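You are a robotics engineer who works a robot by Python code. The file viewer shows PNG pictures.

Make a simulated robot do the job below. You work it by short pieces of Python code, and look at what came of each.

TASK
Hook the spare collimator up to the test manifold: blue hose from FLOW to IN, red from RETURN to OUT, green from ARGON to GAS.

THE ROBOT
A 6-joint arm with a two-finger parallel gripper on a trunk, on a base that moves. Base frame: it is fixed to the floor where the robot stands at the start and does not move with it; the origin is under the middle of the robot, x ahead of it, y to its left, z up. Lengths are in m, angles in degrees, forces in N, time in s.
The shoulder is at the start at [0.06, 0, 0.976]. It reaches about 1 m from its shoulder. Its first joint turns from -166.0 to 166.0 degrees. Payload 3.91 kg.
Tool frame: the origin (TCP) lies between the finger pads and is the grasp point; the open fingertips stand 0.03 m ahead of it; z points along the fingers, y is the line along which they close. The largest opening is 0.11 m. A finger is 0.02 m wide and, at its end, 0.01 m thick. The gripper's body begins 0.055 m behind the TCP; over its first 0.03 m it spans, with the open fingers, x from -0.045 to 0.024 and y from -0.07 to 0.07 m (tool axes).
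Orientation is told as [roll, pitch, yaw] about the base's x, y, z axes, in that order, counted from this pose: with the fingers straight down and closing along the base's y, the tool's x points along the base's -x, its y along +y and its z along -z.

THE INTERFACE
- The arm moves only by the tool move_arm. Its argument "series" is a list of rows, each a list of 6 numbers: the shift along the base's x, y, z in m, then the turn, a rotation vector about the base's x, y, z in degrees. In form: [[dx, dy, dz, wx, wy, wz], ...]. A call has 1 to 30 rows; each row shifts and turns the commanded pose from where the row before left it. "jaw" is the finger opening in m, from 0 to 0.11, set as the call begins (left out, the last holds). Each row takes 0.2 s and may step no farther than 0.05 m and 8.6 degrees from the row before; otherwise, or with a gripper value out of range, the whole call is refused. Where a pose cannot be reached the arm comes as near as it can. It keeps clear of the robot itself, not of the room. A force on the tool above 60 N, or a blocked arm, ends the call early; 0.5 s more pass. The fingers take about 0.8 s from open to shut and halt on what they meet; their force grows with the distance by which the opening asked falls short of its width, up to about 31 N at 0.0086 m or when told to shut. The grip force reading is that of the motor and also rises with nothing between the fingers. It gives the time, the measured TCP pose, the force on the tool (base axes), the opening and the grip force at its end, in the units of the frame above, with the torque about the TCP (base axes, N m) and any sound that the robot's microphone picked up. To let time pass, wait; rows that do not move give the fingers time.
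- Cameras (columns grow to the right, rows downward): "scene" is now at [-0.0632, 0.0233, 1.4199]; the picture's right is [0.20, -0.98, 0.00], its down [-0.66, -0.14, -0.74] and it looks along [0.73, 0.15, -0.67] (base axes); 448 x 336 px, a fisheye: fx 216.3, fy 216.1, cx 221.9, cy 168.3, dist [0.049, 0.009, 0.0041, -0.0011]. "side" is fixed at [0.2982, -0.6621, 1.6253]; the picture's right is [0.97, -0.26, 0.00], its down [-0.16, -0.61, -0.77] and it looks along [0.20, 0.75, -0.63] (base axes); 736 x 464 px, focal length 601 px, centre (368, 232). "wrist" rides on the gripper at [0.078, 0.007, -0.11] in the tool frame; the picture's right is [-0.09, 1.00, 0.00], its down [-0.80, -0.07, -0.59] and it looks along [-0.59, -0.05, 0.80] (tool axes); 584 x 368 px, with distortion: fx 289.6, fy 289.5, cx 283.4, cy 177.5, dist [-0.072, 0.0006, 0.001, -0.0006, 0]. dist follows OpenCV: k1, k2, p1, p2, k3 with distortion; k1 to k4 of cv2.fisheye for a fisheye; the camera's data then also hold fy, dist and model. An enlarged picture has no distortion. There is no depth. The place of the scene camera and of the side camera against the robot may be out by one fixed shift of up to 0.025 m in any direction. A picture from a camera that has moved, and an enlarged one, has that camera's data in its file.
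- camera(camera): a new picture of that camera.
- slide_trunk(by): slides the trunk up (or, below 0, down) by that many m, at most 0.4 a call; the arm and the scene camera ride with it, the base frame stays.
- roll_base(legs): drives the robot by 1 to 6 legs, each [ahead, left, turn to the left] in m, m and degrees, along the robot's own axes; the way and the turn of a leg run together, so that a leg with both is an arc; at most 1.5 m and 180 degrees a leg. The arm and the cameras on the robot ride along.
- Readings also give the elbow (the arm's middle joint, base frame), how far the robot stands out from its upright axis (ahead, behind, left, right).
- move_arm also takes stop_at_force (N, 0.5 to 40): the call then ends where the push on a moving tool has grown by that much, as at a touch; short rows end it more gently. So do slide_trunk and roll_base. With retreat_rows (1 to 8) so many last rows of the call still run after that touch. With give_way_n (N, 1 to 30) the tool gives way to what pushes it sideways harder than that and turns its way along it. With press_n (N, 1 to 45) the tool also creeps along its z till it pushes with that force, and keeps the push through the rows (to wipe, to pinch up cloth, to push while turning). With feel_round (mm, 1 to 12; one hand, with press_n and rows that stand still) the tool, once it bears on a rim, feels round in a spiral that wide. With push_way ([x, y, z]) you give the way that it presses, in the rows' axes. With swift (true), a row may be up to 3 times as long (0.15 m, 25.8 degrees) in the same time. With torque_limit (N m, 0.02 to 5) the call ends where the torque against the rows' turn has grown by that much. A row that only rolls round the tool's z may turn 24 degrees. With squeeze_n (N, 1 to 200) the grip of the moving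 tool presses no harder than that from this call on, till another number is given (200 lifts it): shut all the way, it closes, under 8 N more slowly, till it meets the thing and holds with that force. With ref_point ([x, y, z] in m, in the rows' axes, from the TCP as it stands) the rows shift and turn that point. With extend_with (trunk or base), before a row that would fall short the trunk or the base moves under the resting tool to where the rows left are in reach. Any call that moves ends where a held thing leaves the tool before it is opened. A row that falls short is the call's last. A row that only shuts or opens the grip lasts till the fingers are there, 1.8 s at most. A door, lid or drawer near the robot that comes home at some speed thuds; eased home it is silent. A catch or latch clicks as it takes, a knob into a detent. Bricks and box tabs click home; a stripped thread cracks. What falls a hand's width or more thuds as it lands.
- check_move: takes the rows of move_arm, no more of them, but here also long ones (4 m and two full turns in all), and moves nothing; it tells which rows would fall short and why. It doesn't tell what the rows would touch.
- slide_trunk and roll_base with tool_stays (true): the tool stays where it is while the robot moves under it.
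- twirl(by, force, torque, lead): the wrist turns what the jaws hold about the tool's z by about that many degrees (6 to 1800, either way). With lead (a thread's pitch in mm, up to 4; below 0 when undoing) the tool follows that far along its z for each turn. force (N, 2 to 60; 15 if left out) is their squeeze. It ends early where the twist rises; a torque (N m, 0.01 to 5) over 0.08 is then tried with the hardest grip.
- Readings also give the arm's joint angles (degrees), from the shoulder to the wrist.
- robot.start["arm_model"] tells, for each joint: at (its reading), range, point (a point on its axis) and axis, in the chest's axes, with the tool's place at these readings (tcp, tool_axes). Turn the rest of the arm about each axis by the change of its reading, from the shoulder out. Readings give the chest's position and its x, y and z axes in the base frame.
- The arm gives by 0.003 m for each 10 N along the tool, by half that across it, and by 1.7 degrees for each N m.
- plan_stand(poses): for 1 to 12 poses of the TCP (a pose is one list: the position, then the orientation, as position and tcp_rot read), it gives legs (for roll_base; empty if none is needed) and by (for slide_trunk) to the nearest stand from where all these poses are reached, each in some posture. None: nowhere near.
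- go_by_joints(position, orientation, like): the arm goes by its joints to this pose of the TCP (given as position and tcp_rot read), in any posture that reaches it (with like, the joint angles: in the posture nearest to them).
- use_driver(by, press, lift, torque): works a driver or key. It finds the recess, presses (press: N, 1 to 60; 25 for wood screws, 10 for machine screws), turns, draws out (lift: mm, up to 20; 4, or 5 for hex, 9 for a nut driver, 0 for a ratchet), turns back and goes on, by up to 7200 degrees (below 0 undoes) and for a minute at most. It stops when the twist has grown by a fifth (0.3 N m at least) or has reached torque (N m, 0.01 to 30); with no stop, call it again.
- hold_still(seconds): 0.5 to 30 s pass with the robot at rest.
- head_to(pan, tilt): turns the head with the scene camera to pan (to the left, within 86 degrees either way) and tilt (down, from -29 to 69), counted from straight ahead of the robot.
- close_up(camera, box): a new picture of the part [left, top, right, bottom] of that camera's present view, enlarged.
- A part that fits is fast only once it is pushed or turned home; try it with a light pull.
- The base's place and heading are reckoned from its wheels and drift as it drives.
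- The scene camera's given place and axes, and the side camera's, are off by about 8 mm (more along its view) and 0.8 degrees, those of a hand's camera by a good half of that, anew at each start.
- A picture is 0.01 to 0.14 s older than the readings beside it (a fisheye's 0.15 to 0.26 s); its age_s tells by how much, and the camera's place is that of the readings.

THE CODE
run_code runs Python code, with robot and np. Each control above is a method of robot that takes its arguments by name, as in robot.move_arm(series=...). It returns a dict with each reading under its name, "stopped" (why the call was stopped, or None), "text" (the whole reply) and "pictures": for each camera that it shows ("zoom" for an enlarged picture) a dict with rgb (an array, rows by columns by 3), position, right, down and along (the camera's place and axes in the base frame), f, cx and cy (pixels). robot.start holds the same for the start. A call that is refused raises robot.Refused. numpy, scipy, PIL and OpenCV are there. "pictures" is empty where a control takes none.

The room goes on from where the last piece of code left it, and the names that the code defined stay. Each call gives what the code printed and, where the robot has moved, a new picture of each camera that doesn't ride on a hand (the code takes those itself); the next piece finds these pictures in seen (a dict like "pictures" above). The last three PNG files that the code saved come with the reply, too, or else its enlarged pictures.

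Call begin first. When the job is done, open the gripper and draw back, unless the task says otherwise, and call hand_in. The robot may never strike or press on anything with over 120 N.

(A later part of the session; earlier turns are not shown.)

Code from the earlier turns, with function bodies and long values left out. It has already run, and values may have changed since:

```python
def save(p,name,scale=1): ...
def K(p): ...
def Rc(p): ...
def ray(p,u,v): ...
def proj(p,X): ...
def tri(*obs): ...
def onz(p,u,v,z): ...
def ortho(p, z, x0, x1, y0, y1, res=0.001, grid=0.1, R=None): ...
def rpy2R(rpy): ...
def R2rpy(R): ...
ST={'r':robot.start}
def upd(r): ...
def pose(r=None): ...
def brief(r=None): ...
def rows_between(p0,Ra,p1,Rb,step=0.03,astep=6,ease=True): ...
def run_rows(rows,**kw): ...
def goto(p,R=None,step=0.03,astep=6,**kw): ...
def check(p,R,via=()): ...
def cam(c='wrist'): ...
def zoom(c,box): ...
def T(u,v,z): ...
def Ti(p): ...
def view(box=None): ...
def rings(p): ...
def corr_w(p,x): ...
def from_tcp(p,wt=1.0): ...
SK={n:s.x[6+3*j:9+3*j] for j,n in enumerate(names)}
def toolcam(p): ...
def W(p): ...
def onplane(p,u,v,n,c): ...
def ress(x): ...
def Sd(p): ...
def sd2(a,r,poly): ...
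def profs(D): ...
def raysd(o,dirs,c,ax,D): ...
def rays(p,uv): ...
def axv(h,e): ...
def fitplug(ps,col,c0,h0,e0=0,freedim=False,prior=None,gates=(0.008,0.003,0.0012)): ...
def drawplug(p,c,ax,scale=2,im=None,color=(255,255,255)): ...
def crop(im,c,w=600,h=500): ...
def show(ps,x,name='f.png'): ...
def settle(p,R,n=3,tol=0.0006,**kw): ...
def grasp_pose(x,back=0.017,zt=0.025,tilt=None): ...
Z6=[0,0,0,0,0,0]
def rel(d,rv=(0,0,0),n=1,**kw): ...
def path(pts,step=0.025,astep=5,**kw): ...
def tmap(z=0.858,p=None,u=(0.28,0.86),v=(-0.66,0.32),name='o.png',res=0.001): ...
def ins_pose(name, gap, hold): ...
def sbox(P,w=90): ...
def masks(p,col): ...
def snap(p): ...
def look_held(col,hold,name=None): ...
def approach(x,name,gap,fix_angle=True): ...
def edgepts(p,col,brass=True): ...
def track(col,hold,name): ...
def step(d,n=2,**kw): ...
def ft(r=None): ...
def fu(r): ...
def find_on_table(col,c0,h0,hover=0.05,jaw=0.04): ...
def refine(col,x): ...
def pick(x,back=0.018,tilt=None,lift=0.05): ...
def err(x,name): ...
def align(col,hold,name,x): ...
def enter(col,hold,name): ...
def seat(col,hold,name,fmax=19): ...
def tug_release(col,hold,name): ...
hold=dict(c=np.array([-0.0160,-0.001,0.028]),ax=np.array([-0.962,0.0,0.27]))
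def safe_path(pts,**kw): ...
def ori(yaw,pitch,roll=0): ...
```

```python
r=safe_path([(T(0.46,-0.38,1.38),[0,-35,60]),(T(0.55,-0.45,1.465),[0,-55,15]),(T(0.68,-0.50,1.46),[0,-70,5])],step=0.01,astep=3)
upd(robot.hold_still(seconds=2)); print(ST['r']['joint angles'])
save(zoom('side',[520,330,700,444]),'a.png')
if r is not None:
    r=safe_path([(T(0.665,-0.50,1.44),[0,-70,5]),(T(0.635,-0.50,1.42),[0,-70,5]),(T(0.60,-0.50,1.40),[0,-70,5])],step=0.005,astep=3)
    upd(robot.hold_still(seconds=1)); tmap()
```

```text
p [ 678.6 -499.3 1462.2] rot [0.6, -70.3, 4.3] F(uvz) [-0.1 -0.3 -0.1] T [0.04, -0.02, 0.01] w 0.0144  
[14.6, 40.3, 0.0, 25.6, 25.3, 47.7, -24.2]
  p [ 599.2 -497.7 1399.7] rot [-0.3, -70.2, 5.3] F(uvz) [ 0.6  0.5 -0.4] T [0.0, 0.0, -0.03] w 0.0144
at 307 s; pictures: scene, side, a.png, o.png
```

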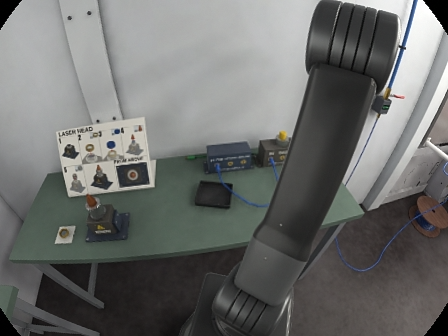

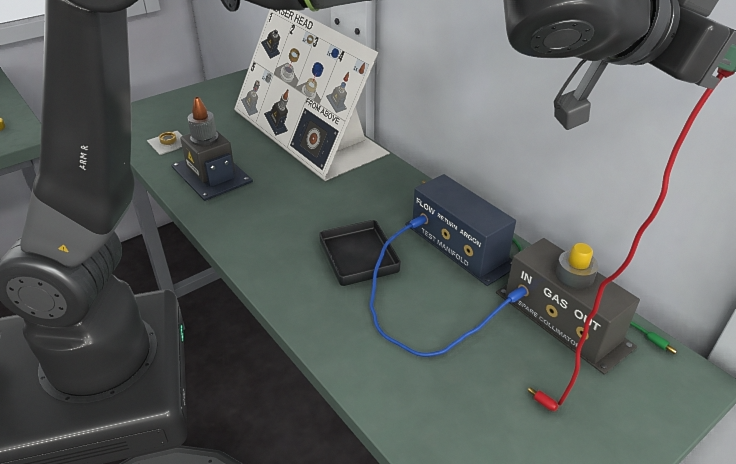

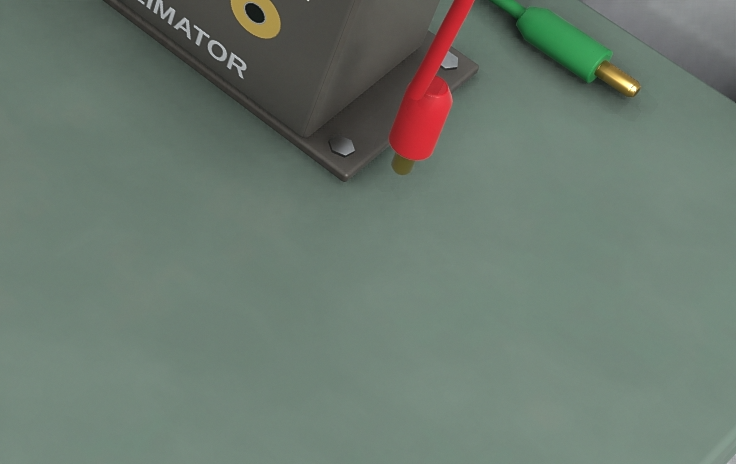

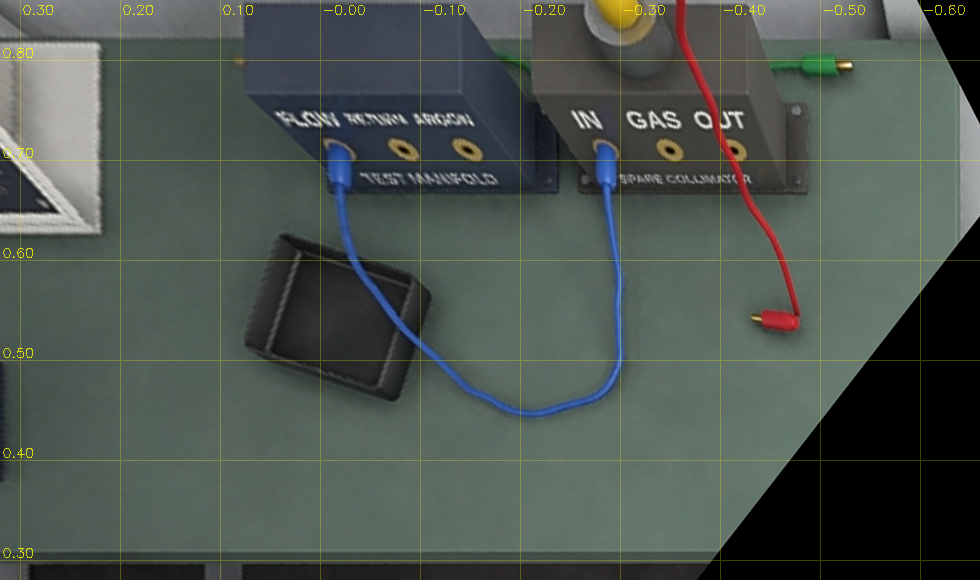

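```python
r=safe_path([(T(0.62,-0.50,1.46),[0,-70,5]),(T(0.70,-0.53,1.46),[0,-74,5])],step=0.008,astep=3)
upd(robot.hold_still(seconds=2)); print(ST['r']['joint angles'])
ims=[zoom('side',[500,330,700,456])['rgb']]
if r is not None:
    for u,zz in ((0.68,1.447),(0.655,1.440),(0.63,1.432)):
        goto(T(u,-0.53,zz),[0,-74,5],step=0.005); upd(robot.hold_still(seconds=0.5)); ft()
        ims.append(zoom('side',[500,330,700,456])['rgb'])
    save(np.vstack([np.hstack(ims[:2]),np.hstack(ims[2:])]),'a.png')
```

```text
p [ 698.7 -530.5 1461.6] rot [-0.7, -73.8, 5.6] F(uvz) [-0.2 -0.3 -0.4] T [-0.01, -0.03, 0.0] w 0.0144  
[16.1, 46.1, 0.0, 17.2, 27.8, 47.4, -25.9]
  p [ 681.5 -530.6 1444.8] rot [-0.2, -74.1, 5.1] F(uvz) [ 0.2 -0.2 -0.3] T [-0.02, 0.02, -0.05] w 0.0144  
  p [ 656.  -531.3 1439.8] rot [-0.2, -74.3, 5.1] F(uvz) [ 0.   0.1 -0.7] T [0.01, -0.03, 0.0] w 0.0144  
  p [ 629.7 -529.6 1433.6] rot [1.4, -73.6, 3.5] F(uvz) [-0.2 -0.1 -0. ] T [0.0, 0.0, 0.02] w 0.0144
at 324 s; pictures: scene, side, a.png
```

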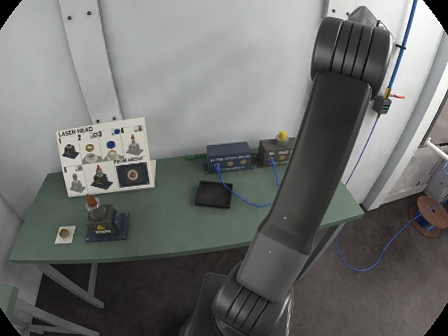

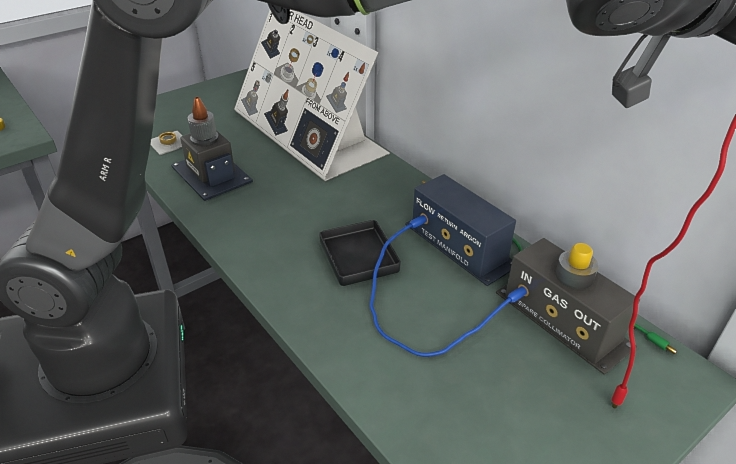

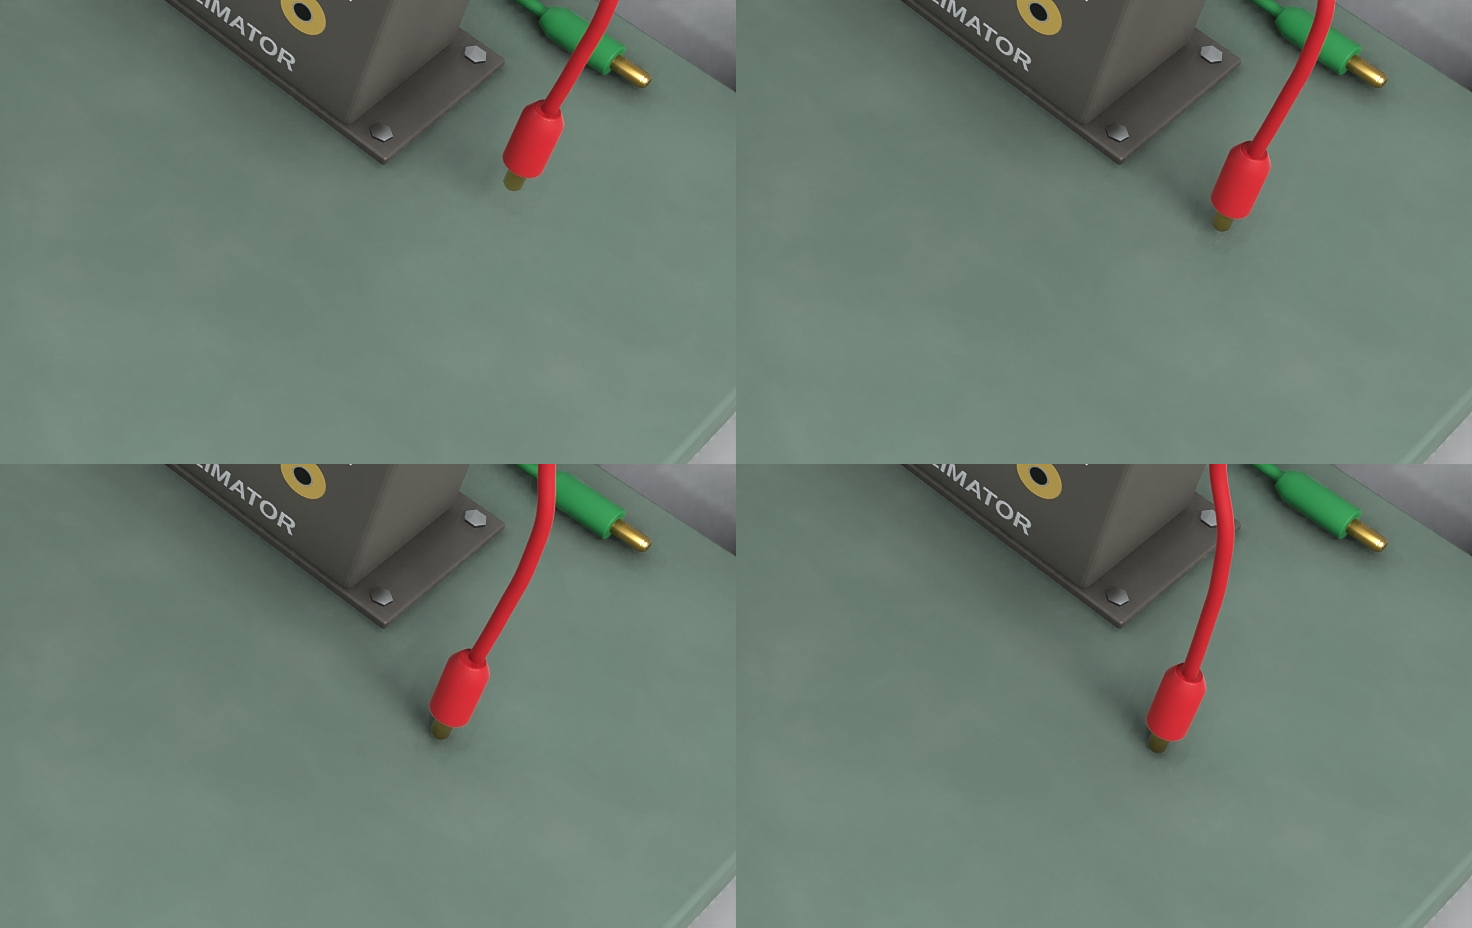

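```python
ims=[]
for u,v,zz in ((0.61,-0.527,1.428),(0.59,-0.524,1.422),(0.575,-0.52,1.412),(0.56,-0.515,1.398)):
    goto(T(u,v,zz),[0,-74,5],step=0.005); upd(robot.hold_still(seconds=0.5)); ft()
    ims.append(zoom('side',[480,337,680,463])['rgb'])
save(np.vstack([np.hstack(ims[:2]),np.hstack(ims[2:])]),'a.png'); tmap()
```

```text
p [ 610.9 -528.7 1427.4] rot [0.3, -74.1, 5.1] F(uvz) [-0.  -0.2 -0.7] T [0.0, 0.03, 0.0] w 0.0144  
  p [ 589.7 -521.6 1423.1] rot [-1.4, -74.1, 6.2] F(uvz) [-0.1 -0.5 -0.4] T [0.01, 0.01, 0.0] w 0.0144  
  p [ 573.5 -519.3 1410.9] rot [0.7, -74.0, 4.2] F(uvz) [-0.4 -0.2 -0.3] T [-0.01, -0.02, 0.0] w 0.0144  
  p [ 560.5 -517.5 1398. ] rot [-0.3, -74.0, 5.6] F(uvz) [-0.1  0.5  0. ] T [-0.02, -0.01, 0.0] w 0.0144
at 332 s; pictures: scene, side, a.png, o.png
```

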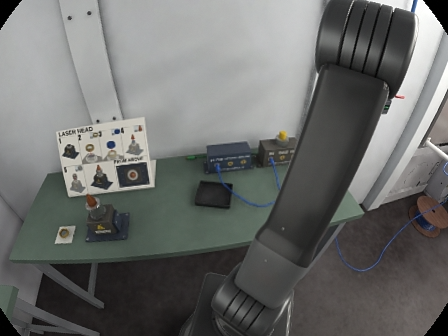

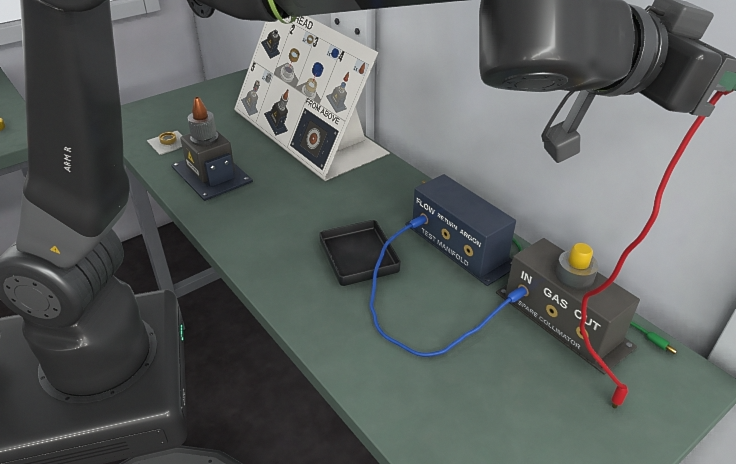

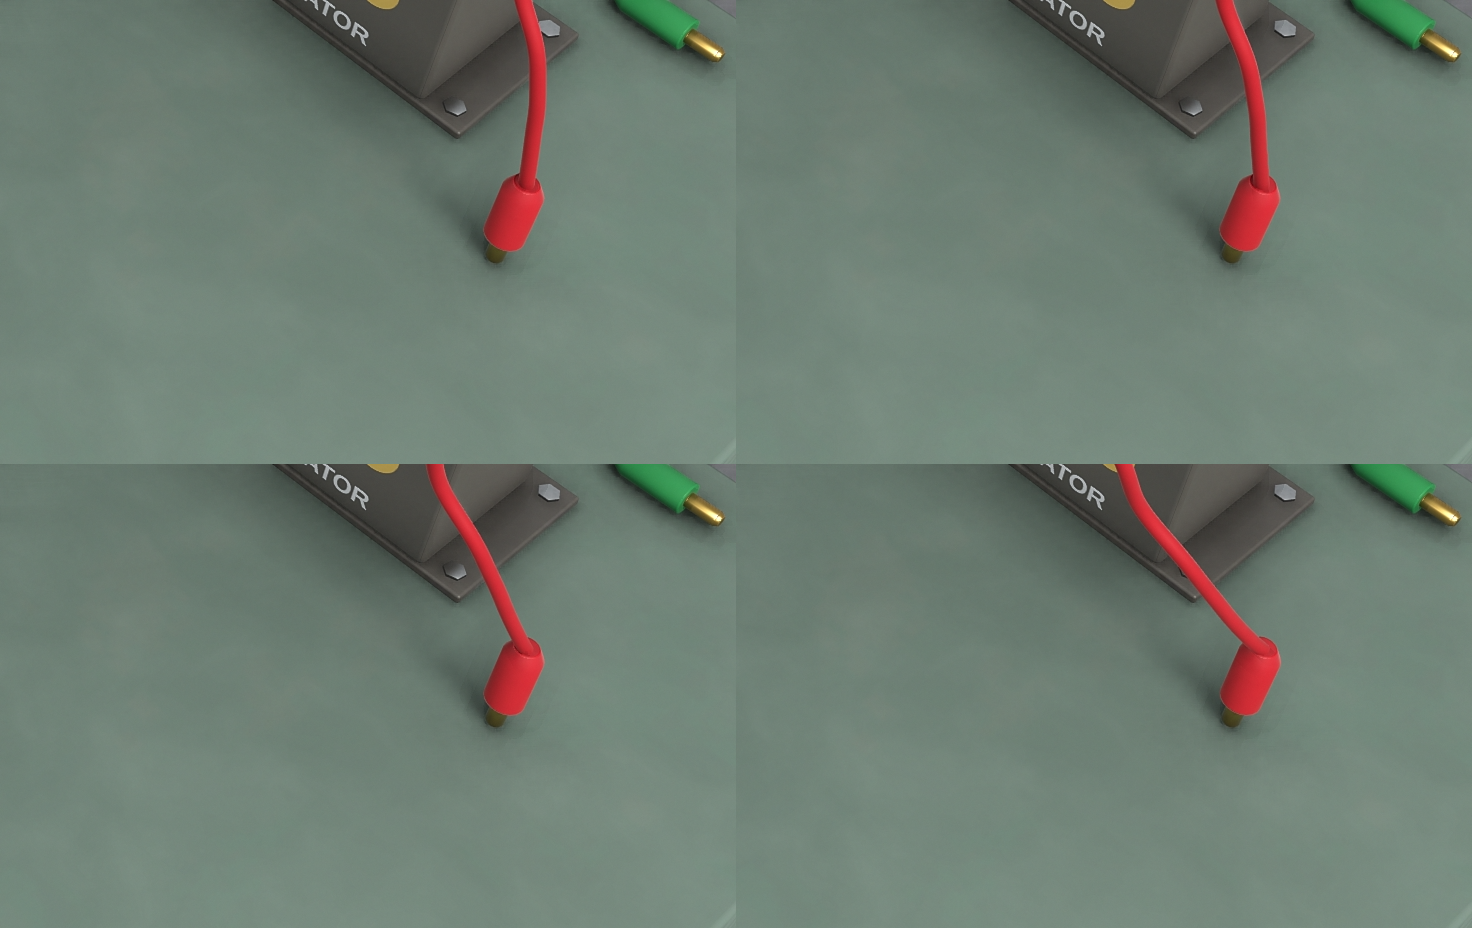

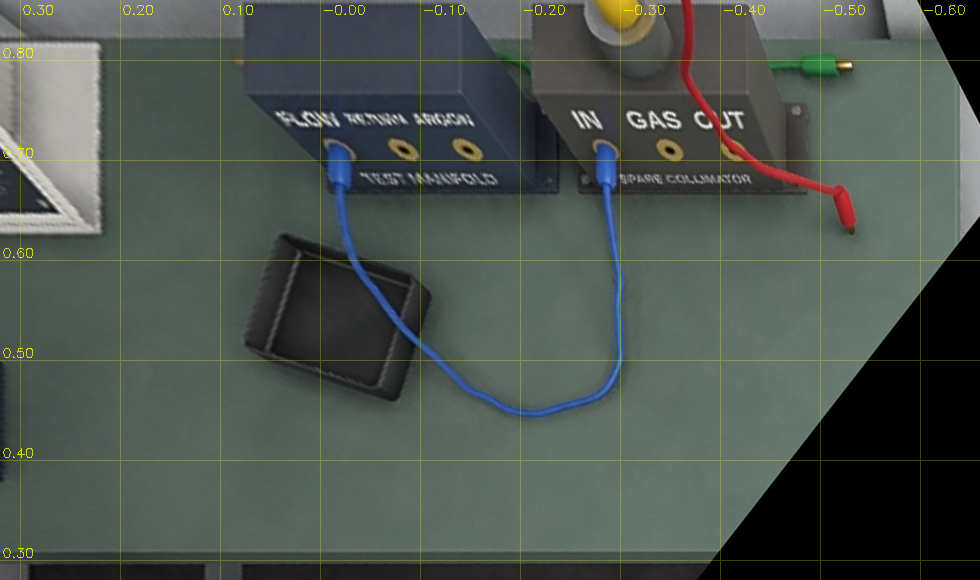

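```python
ims=[]
for u,v,zz in ((0.54,-0.50,1.398),(0.52,-0.485,1.394),(0.50,-0.47,1.385),(0.48,-0.45,1.37)):
    r=safe_path([(T(u,v,zz),[0,-70,10])],step=0.007); upd(robot.hold_still(seconds=0.5))
    ims.append(zoom('side',[470,337,670,463])['rgb'])
    m,_=masks({'rgb':ims[-1]},'red')
    if r is None or not m[200:250,530:575].any(): break
while len(ims)<4: ims.append(ims[-1]*0)
save(np.vstack([np.hstack(ims[:2]),np.hstack(ims[2:])]),'a.png'); tmap()
```

```text
p [ 541.4 -498.6 1399.7] rot [-0.5, -69.7, 10.1] F(uvz) [-0.6 -1.2  0.4] T [0.05, 0.0, -0.02] w 0.0144  
  p [ 517.5 -485.4 1393.5] rot [-0.3, -70.2, 10.6] F(uvz) [ 1.3 -0.  -0.1] T [0.01, 0.03, 0.02] w 0.0144  
  p [ 499.1 -469.5 1385.7] rot [1.3, -70.1, 8.7] F(uvz) [-0.3  0.3 -0.5] T [0.02, -0.03, -0.02] w 0.0144  
  p [ 480.8 -446.7 1369.6] rot [-0.1, -70.1, 10.1] F(uvz) [-0.1 -0.2  0.5] T [0.01, 0.0, -0.02] w 0.0144
at 340 s; pictures: scene, side, a.png, o.png
```

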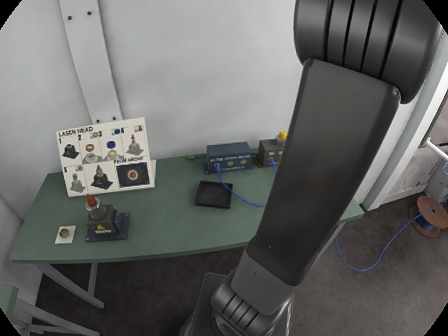

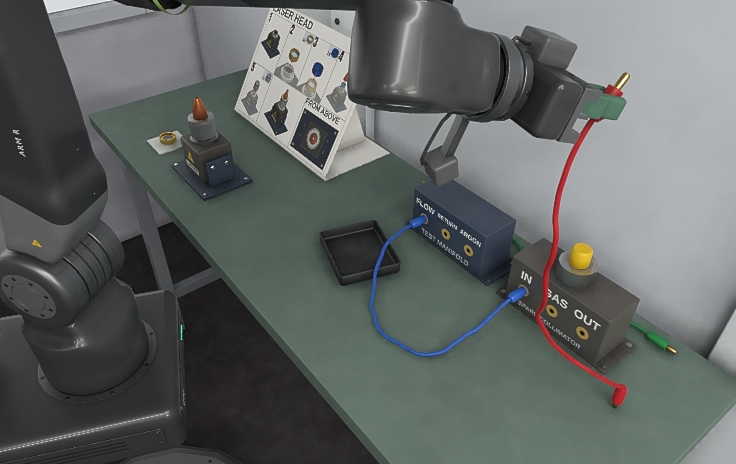

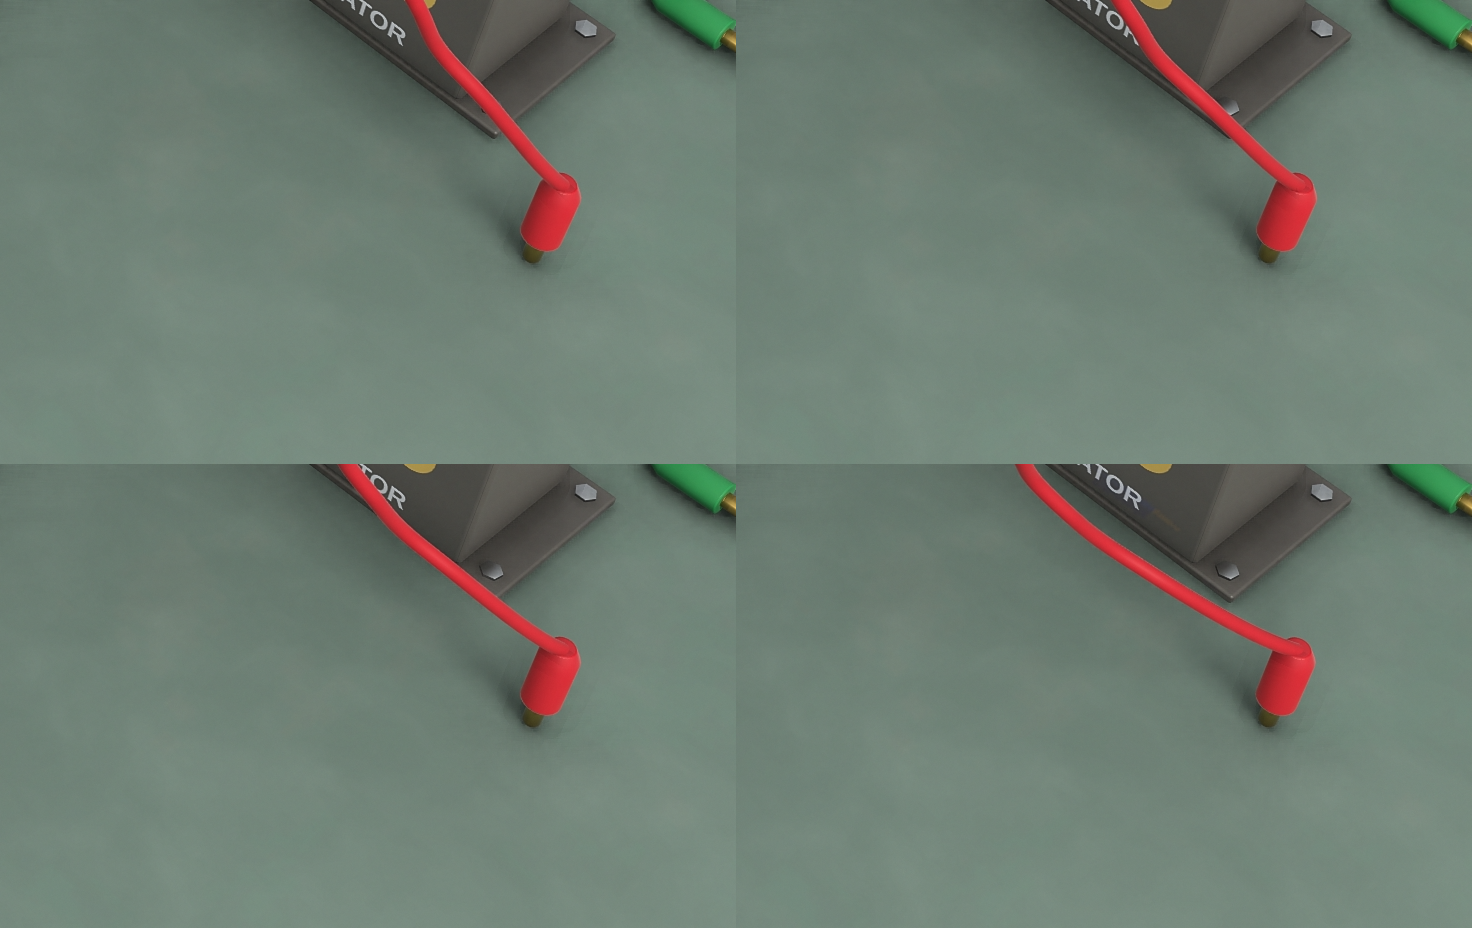

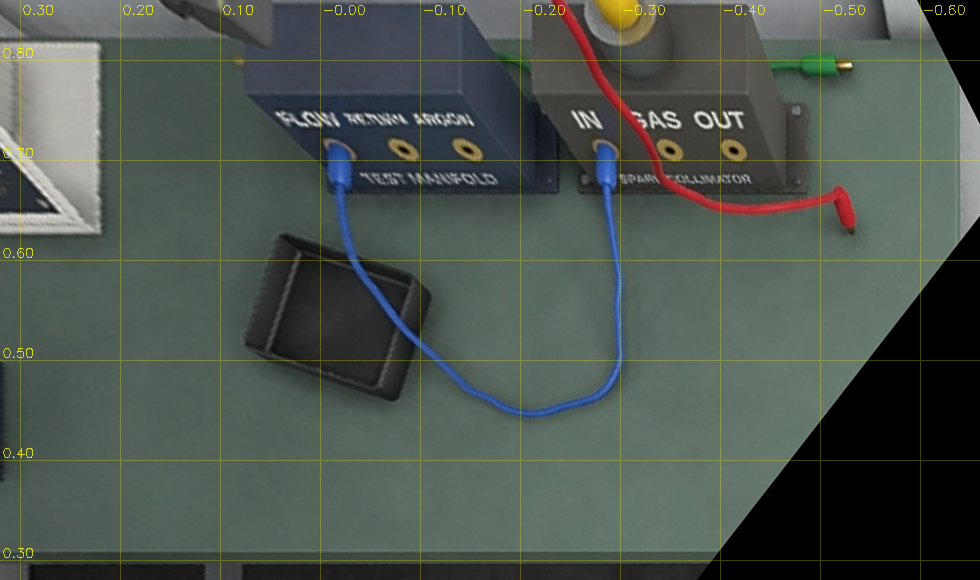

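```python
ims=[]
for u,v,zz,pt in ((0.46,-0.43,1.368,-60),(0.44,-0.415,1.362,-52),(0.42,-0.40,1.355,-45),(0.40,-0.385,1.345,-40)):
    r=safe_path([(T(u,v,zz),[0,pt,20])],step=0.007,astep=3); upd(robot.hold_still(seconds=0.5))
    ims.append(zoom('side',[470,337,670,463])['rgb'])
    m,_=masks({'rgb':ims[-1]},'red')
    if r is None or not m[200:250,530:575].any(): break
while len(ims)<4: ims.append(ims[-1]*0)
save(np.vstack([np.hstack(ims[:2]),np.hstack(ims[2:])]),'a.png'); tmap()
```

```text
p [ 460.  -431.7 1367.6] rot [-0.2, -59.8, 20.3] F(uvz) [-0.3 -1.  -0.5] T [-0.02, -0.02, 0.01] w 0.0144
at 342 s; pictures: scene, side, a.png, o.png
```

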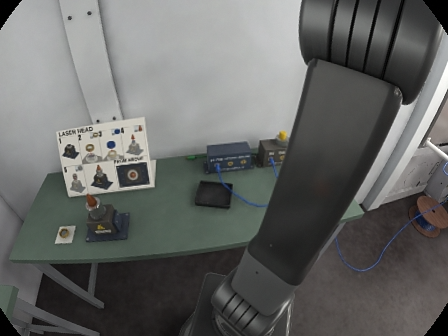

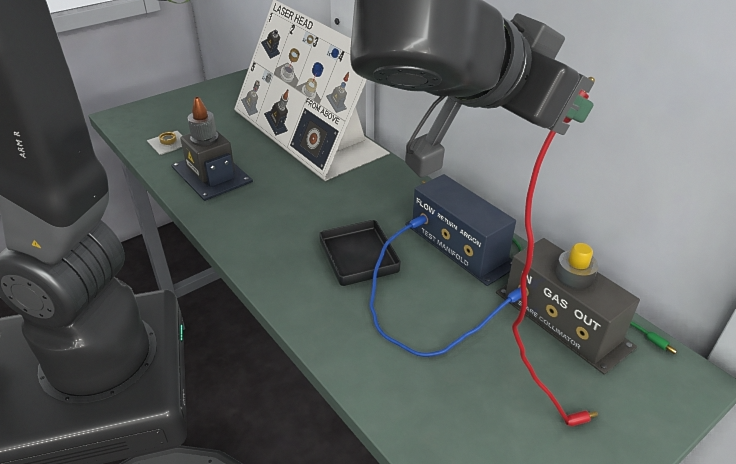

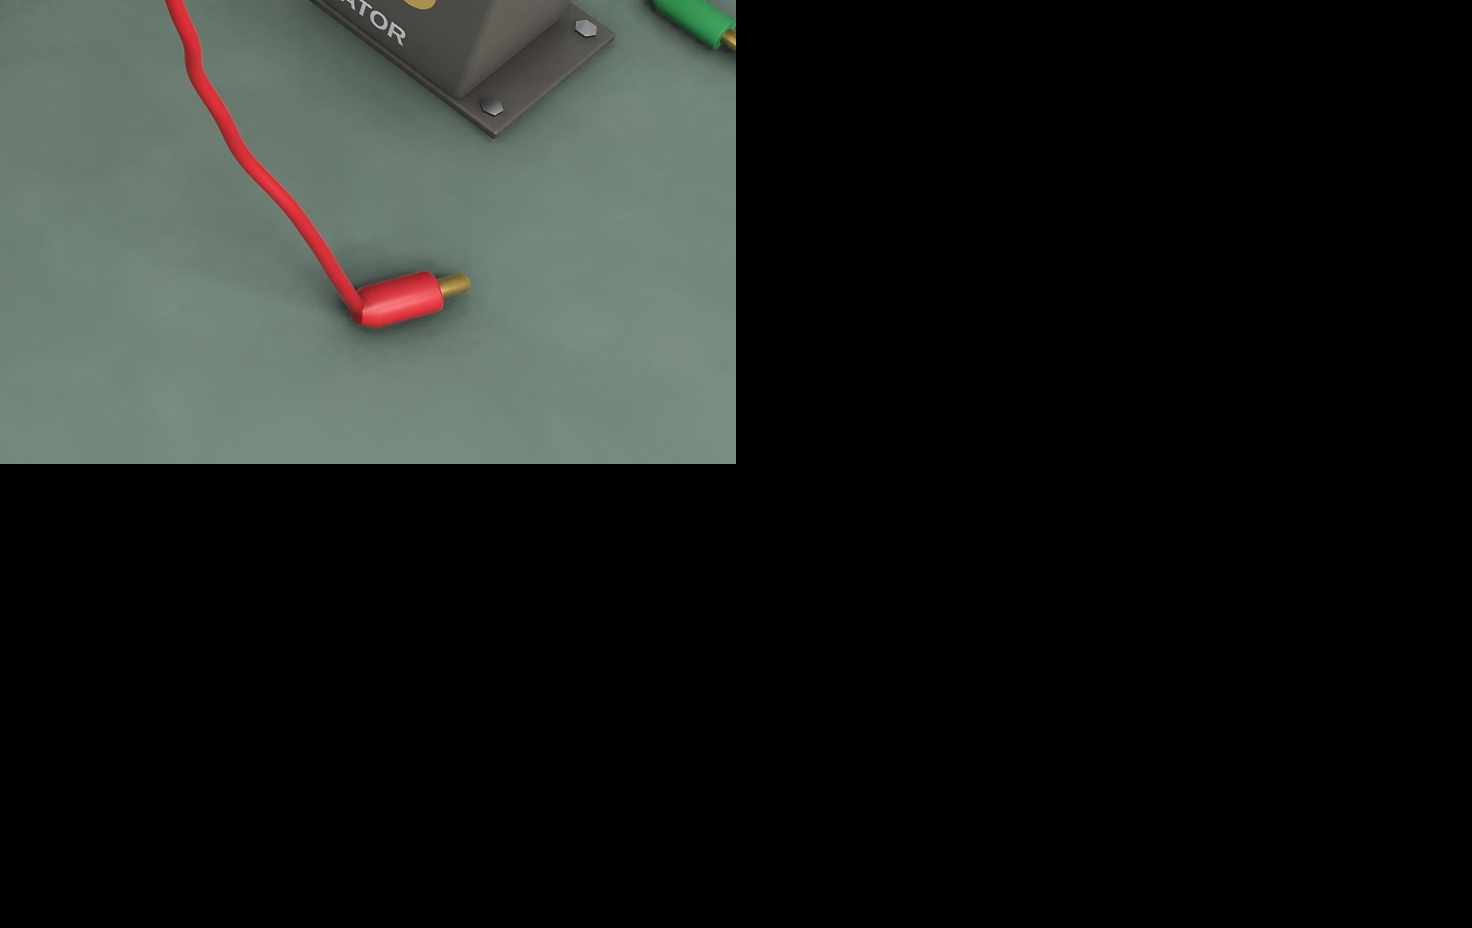

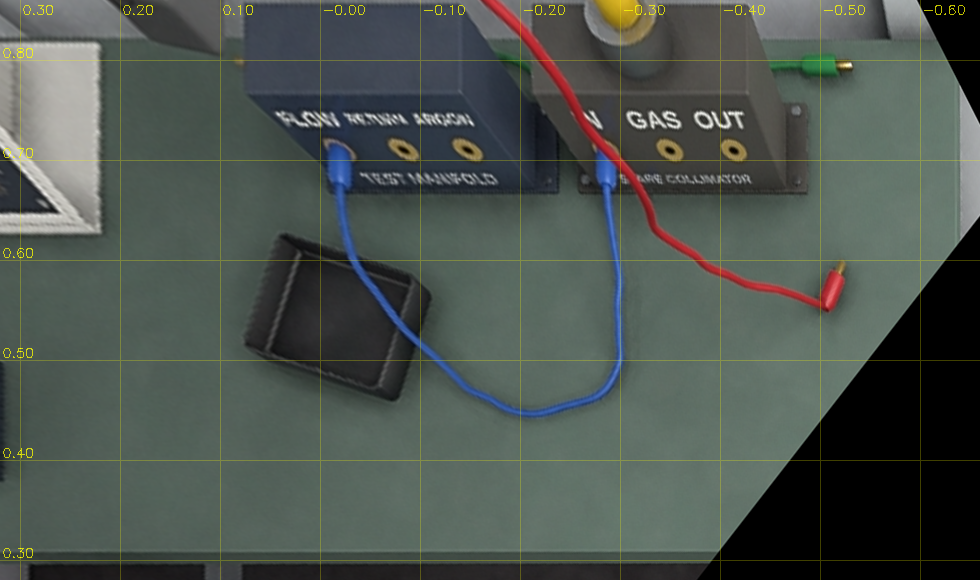

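```python
r=safe_path([(T(0.44,-0.31,1.29),[0,-38,38]),(T(0.42,-0.20,1.19),[0,-15,55]),(T(0.42,-0.13,1.08),[0,-15,55])],step=0.012,astep=3)
upd(robot.hold_still(seconds=0.5)); tmap()
```

```text
p [ 419.9 -129.8 1079.2] rot [-0.4, -15.1, 55.1] F(uvz) [-0.5 -1.   0.3] T [0.05, 0.0, -0.03] w 0.0144
at 352 s; pictures: scene, side, o.png
```

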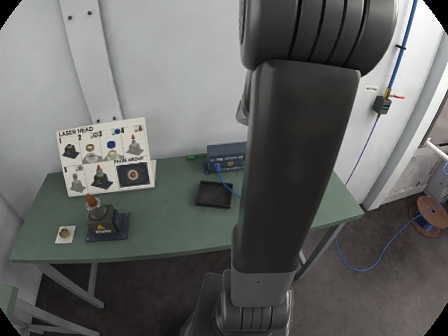

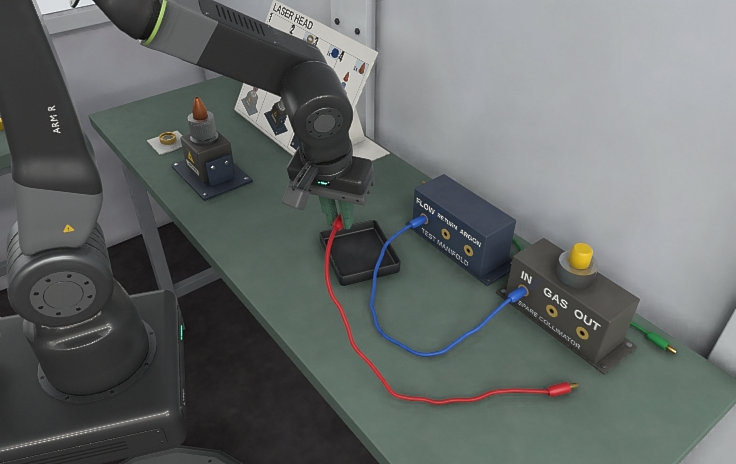

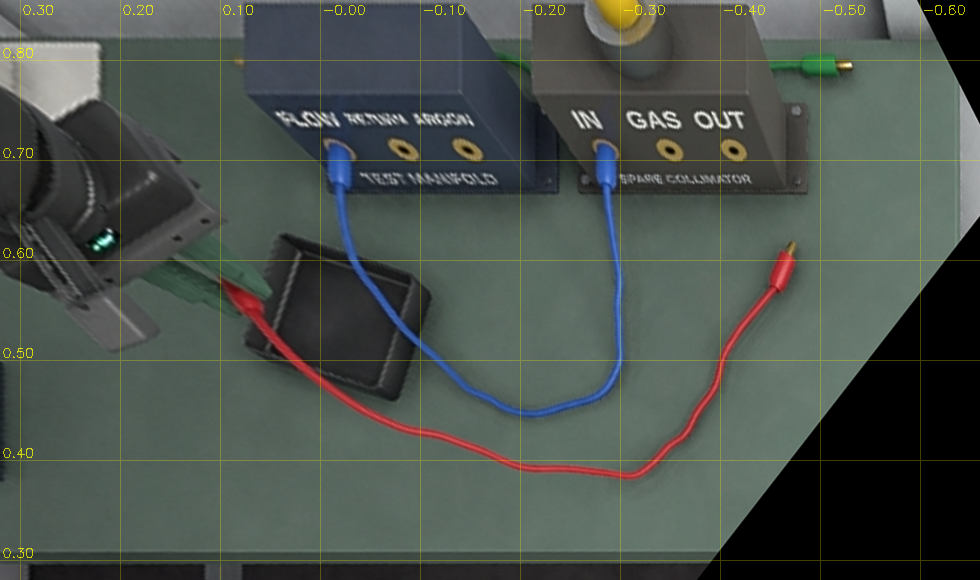

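```python
ip,iR=ins_pose('RET',0.02,hold); print(Ti(ip))
r=safe_path([(T(0.52,-0.12,1.02),[0,-15,35]),(ip+T(-0.01,0,0.035),iR),(ip,iR)],step=0.012,astep=3)
tmap()
xh,h1,ps=look_held('red',hold,'RET')
```

```text
[ 0.6126 -0.1196  0.9234]
  p [ 611.2 -121.4  924.3] rot [0.2, -15.7, 23.0] F(uvz) [0.1 0.6 0.7] T [0.01, 0.04, -0.02] w 0.0144  
snap [-0.7  0.7 -0.9] [-0.2  0.2  0.1]
fit n [166, 89] rms mm 0.26 c [0.6309 0.137  0.9008] T [ 0.6341 -0.1212  0.9008] head 23.5 elev -0.2 
in tool {'c': array([-0.0159, -0.0011,  0.0277]), 'ax': array([-0.9622,  0.0074,  0.2724])}
tip - socket (u,v,z) mm [-21.4105  -0.4263  -0.0419]
at 358 s; pictures: scene, side, o.png, f.png
```

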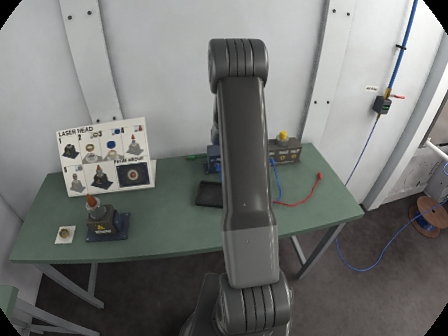

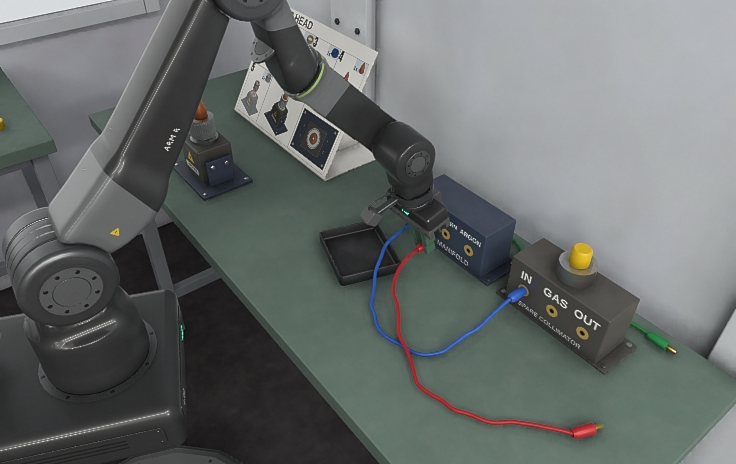

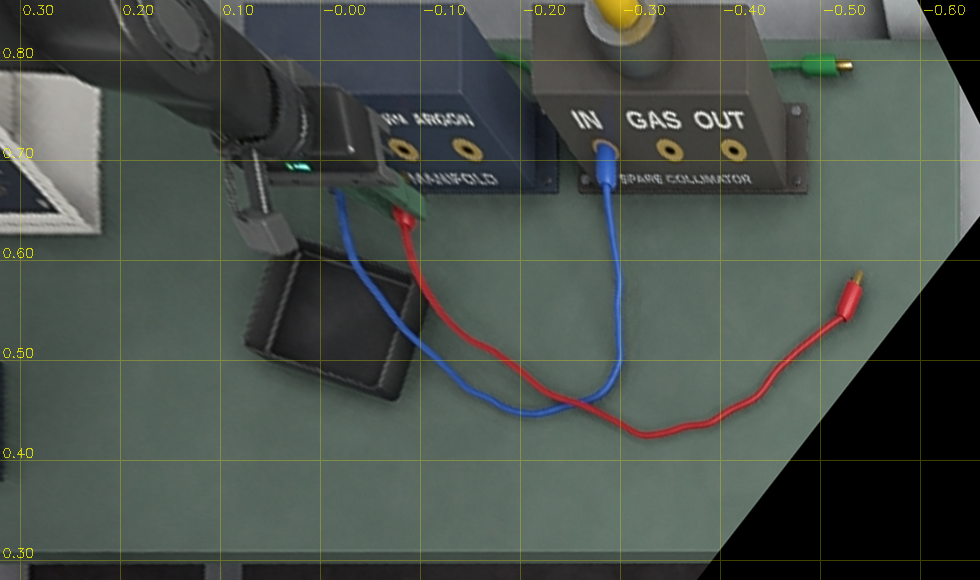

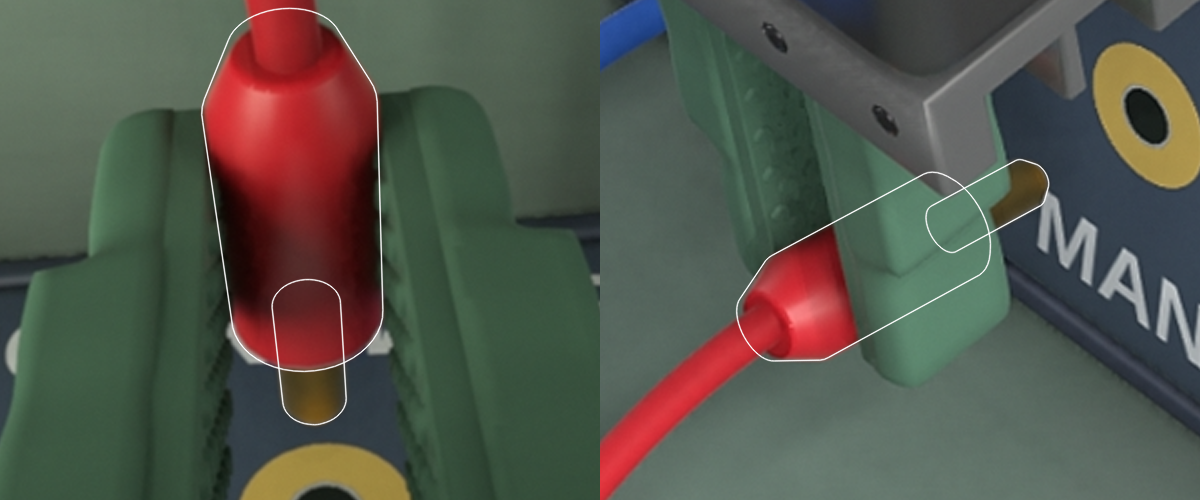

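```python
hold=h1
xh=align('red',hold,'RET',xh)
e=err(xh,'RET')
if abs(e[1])<0.0012 and abs(e[2])<0.0013:
    xh=enter('red',hold,'RET')
    if err(xh,'RET')[0]>0.002: xh,ok=seat('red',hold,'RET')
```

```text
snap [-0.6  0.1 -0.9] [-0.1  0.2  0.2] lam -0.5 n 43 head 0.4 elev -0.2 tip - socket mm [-5.4 -0.5 -0.1]
  p [ 631.2 -121.4  923.2] rot [0.2, -15.6, 23.0] F(uvz) [-0.1  0.5 -0.4] T [-0.02, 0.0, 0.01] w 0.0144  
  p [ 633.3 -120.7  923.3] rot [0.2, -15.6, 23.0] F(uvz) [0.2 0.2 0.1] T [-0.05, -0.03, 0.02] w 0.0144  
  p [ 635.  -121.2  922.4] rot [0.2, -15.6, 23.0] F(uvz) [-1.1 -0.4  0.6] T [0.01, -0.01, 0.04] w 0.0144  
  p [ 636.5 -120.7  922.4] rot [0.2, -15.7, 23.0] F(uvz) [-3.2  0.2  2.6] T [-0.01, -0.05, 0.01] w 0.0144  
snap [-0.7  0.6 -1. ] [-0.   0.2  0.1] lam -1.0 n 44 head 0.4 elev -0.1 tip - socket mm [ 2.6 -0.3 -0.9]
  p [ 636.2 -120.6  923.6] rot [0.3, -15.7, 23.0] F(uvz) [-5.6  0.2  4.6] T [0.0, -0.03, 0.02] w 0.0144  
  p [ 639.9 -121.   923.5] rot [0.2, -15.6, 23.0] F(uvz) [-4.5 -0.6  2. ] T [-0.04, 0.02, 0.02] w 0.0144  
  p [ 642.8 -120.9  923.5] rot [0.2, -15.6, 23.0] F(uvz) [-3.2 -0.2  1.5] T [0.02, -0.01, -0.02] w 0.0144  
  p [ 643.6 -120.   924.9] rot [0.2, -15.6, 23.0] F(uvz) [-5.3 -0.1  2.4] T [-0.04, 0.0, 0.0] w 0.0144  
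  p [ 644.9 -119.9  924. ] rot [0.2, -15.2, 22.8] F(uvz) [-7.3 -0.9  1.1] T [-0.09, 0.12, -0.02] w 0.0144  
  p [ 646.4 -120.3  924.6] rot [0.2, -15.1, 22.8] F(uvz) [-9.6 -0.6  0.7] T [-0.07, 0.17, 0.04] w 0.0144  
  p [ 646.8 -119.7  924.8] rot [0.0, -14.9, 22.8] F(uvz) [-12.6  -4.1   0.7] T [-0.18, 0.2, -0.11] w 0.0144  
  p [ 649.  -119.4  924.3] rot [0.0, -15.2, 22.9] F(uvz) [-10.3  -2.9   1. ] T [-0.13, 0.16, -0.04] w 0.0144  {'heard': 'snap'}
  p [ 651.1 -120.7  923.9] rot [0.2, -14.9, 23.0] F(uvz) [-11.6  -0.3   1.2] T [-0.1, 0.22, 0.02] w 0.0144  
  p [ 651.2 -120.6  924. ] rot [0.2, -14.7, 22.9] F(uvz) [-14.6  -1.5   2.1] T [-0.15, 0.25, -0.02] w 0.0144  
snap heard: True
snap [-0.5  0.2 -0.6] [-0.   0.1  0.1] lam -1.3 n 45 head 0.3 elev -1.1 tip - socket mm [16.5 -0.3 -0.1]
at 377 s; pictures: scene, side, f.png
```

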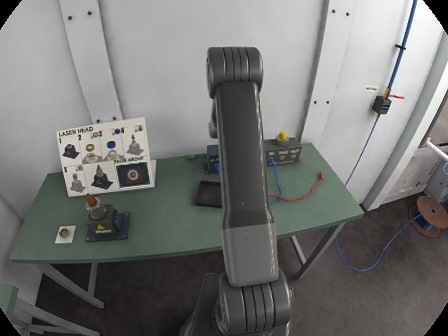

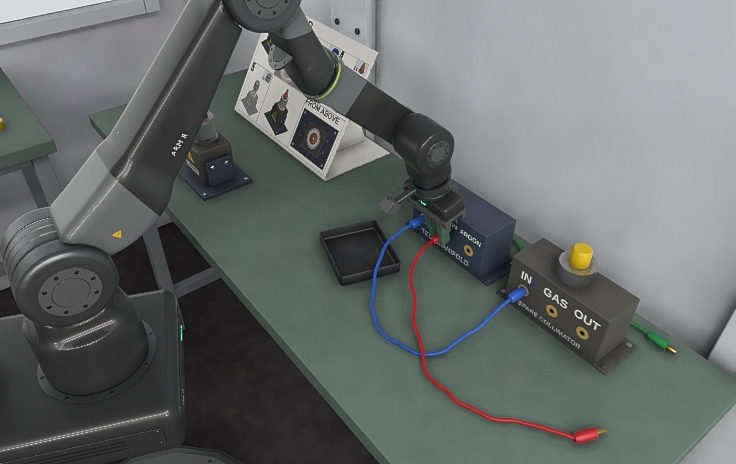

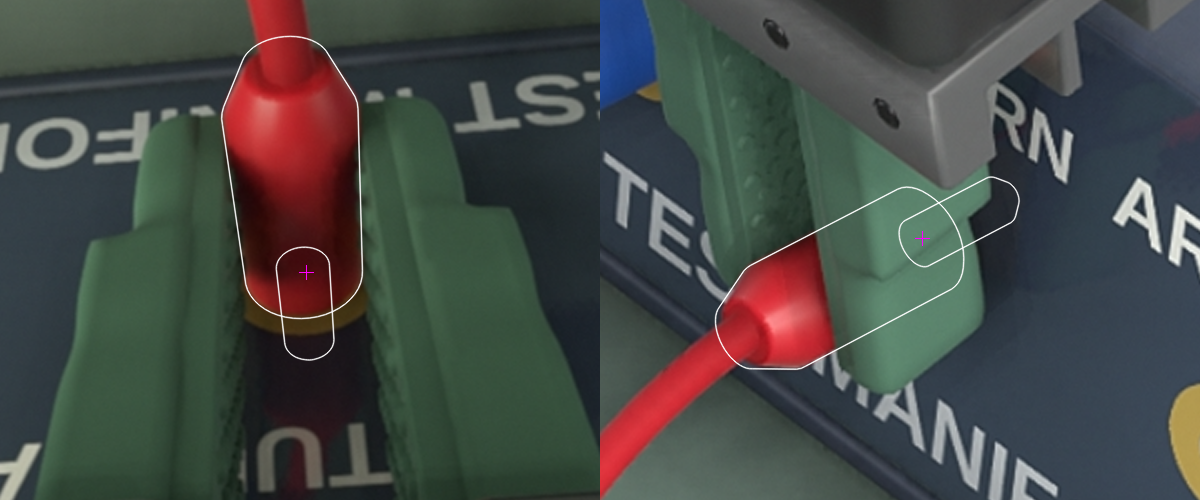

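```python
def tug_release(col,hold,name):
    u0=Ti(ST['r']['position'])[0]
    for i in range(16):
        f=Ti(ST['r'].get('mean force',ST['r']['ft_force']))
        r=step((-0.002 if f[0]<-6 else -0.001,float(np.clip(f[1]*0.0001,-3e-4,3e-4)),float(np.clip(f[2]*0.0001,-3e-4,3e-4))))
        if r['stopped'] or fu(r)>2.5 or Ti(r['position'])[0]<u0-0.002: break
    x=track(col,hold,name)[0]
    if err(x,name)[0]<0.0158 or Ti(r['position'])[0]<u0-0.002: print('NOT HOME'); return False
    step((0.0007,0,0))
    r=upd(robot.move_arm(series=[Z6]*5,jaw=0.036)); ft()
    rel(T(-0.02,0,0.035),n=4); rel(T(-0.04,0,0.07),n=3); ft(); return True
step((0.0015,-0.0001,0.0002))
if tug_release('red',hold,'RET'):
    save(zoom('side',sbox(SK['RET'],90)),'a.png'); tmap()
```

```text
p [ 651.3 -120.7  924.1] rot [0.3, -14.6, 22.9] F(uvz) [-16.5  -0.3  -0.6] T [-0.17, 0.28, 0.01] w 0.0144  
  p [ 651.3 -120.7  924.1] rot [0.3, -14.6, 22.9] F(uvz) [-14.3   0.2  -0.6] T [-0.11, 0.32, 0.03] w 0.0144  
  p [ 651.2 -120.7  923.9] rot [0.3, -15.0, 23.0] F(uvz) [-10.    1.3   1.2] T [-0.09, 0.27, 0.04] w 0.0144  
  p [ 651.1 -120.7  923.9] rot [0.3, -15.1, 23.0] F(uvz) [-5.7  0.5 -0.7] T [-0.05, 0.24, -0.01] w 0.0144  
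  p [ 650.9 -120.6  923.7] rot [0.2, -15.4, 22.9] F(uvz) [-0.9 -0.7 -0.9] T [-0.06, 0.09, -0.03] w 0.0144  
  p [ 650.8 -120.7  923.5] rot [0.1, -15.7, 23.0] F(uvz) [ 2.8 -0.1 -1.6] T [-0.03, 0.06, -0.01] w 0.0144  
snap [-0.8  0.1 -1. ] [-0.1  0.2  0.2] lam -0.7 n 44 head 0.4 elev -0.1 tip - socket mm [16.5 -0.2 -0. ]
  p [ 650.8 -120.7  923.6] rot [0.1, -15.6, 23.0] F(uvz) [ 0.1 -1.  -0.3] T [0.02, 0.02, -0.02] w 0.0144  
  p [ 651.  -120.2  923.7] rot [0.2, -15.5, 22.9] F(uvz) [-0.1 -0.3 -0.2] T [-0.03, 0.01, -0.01] w 0.0356  
  p [ 589.5 -120.8 1031.2] rot [0.2, -15.6, 22.9] F(uvz) [ 0.4  0.6 -0.2] T [0.04, 0.03, 0.0] w 0.0356
at 389 s; pictures: scene, side, f.png, a.png, o.png
```

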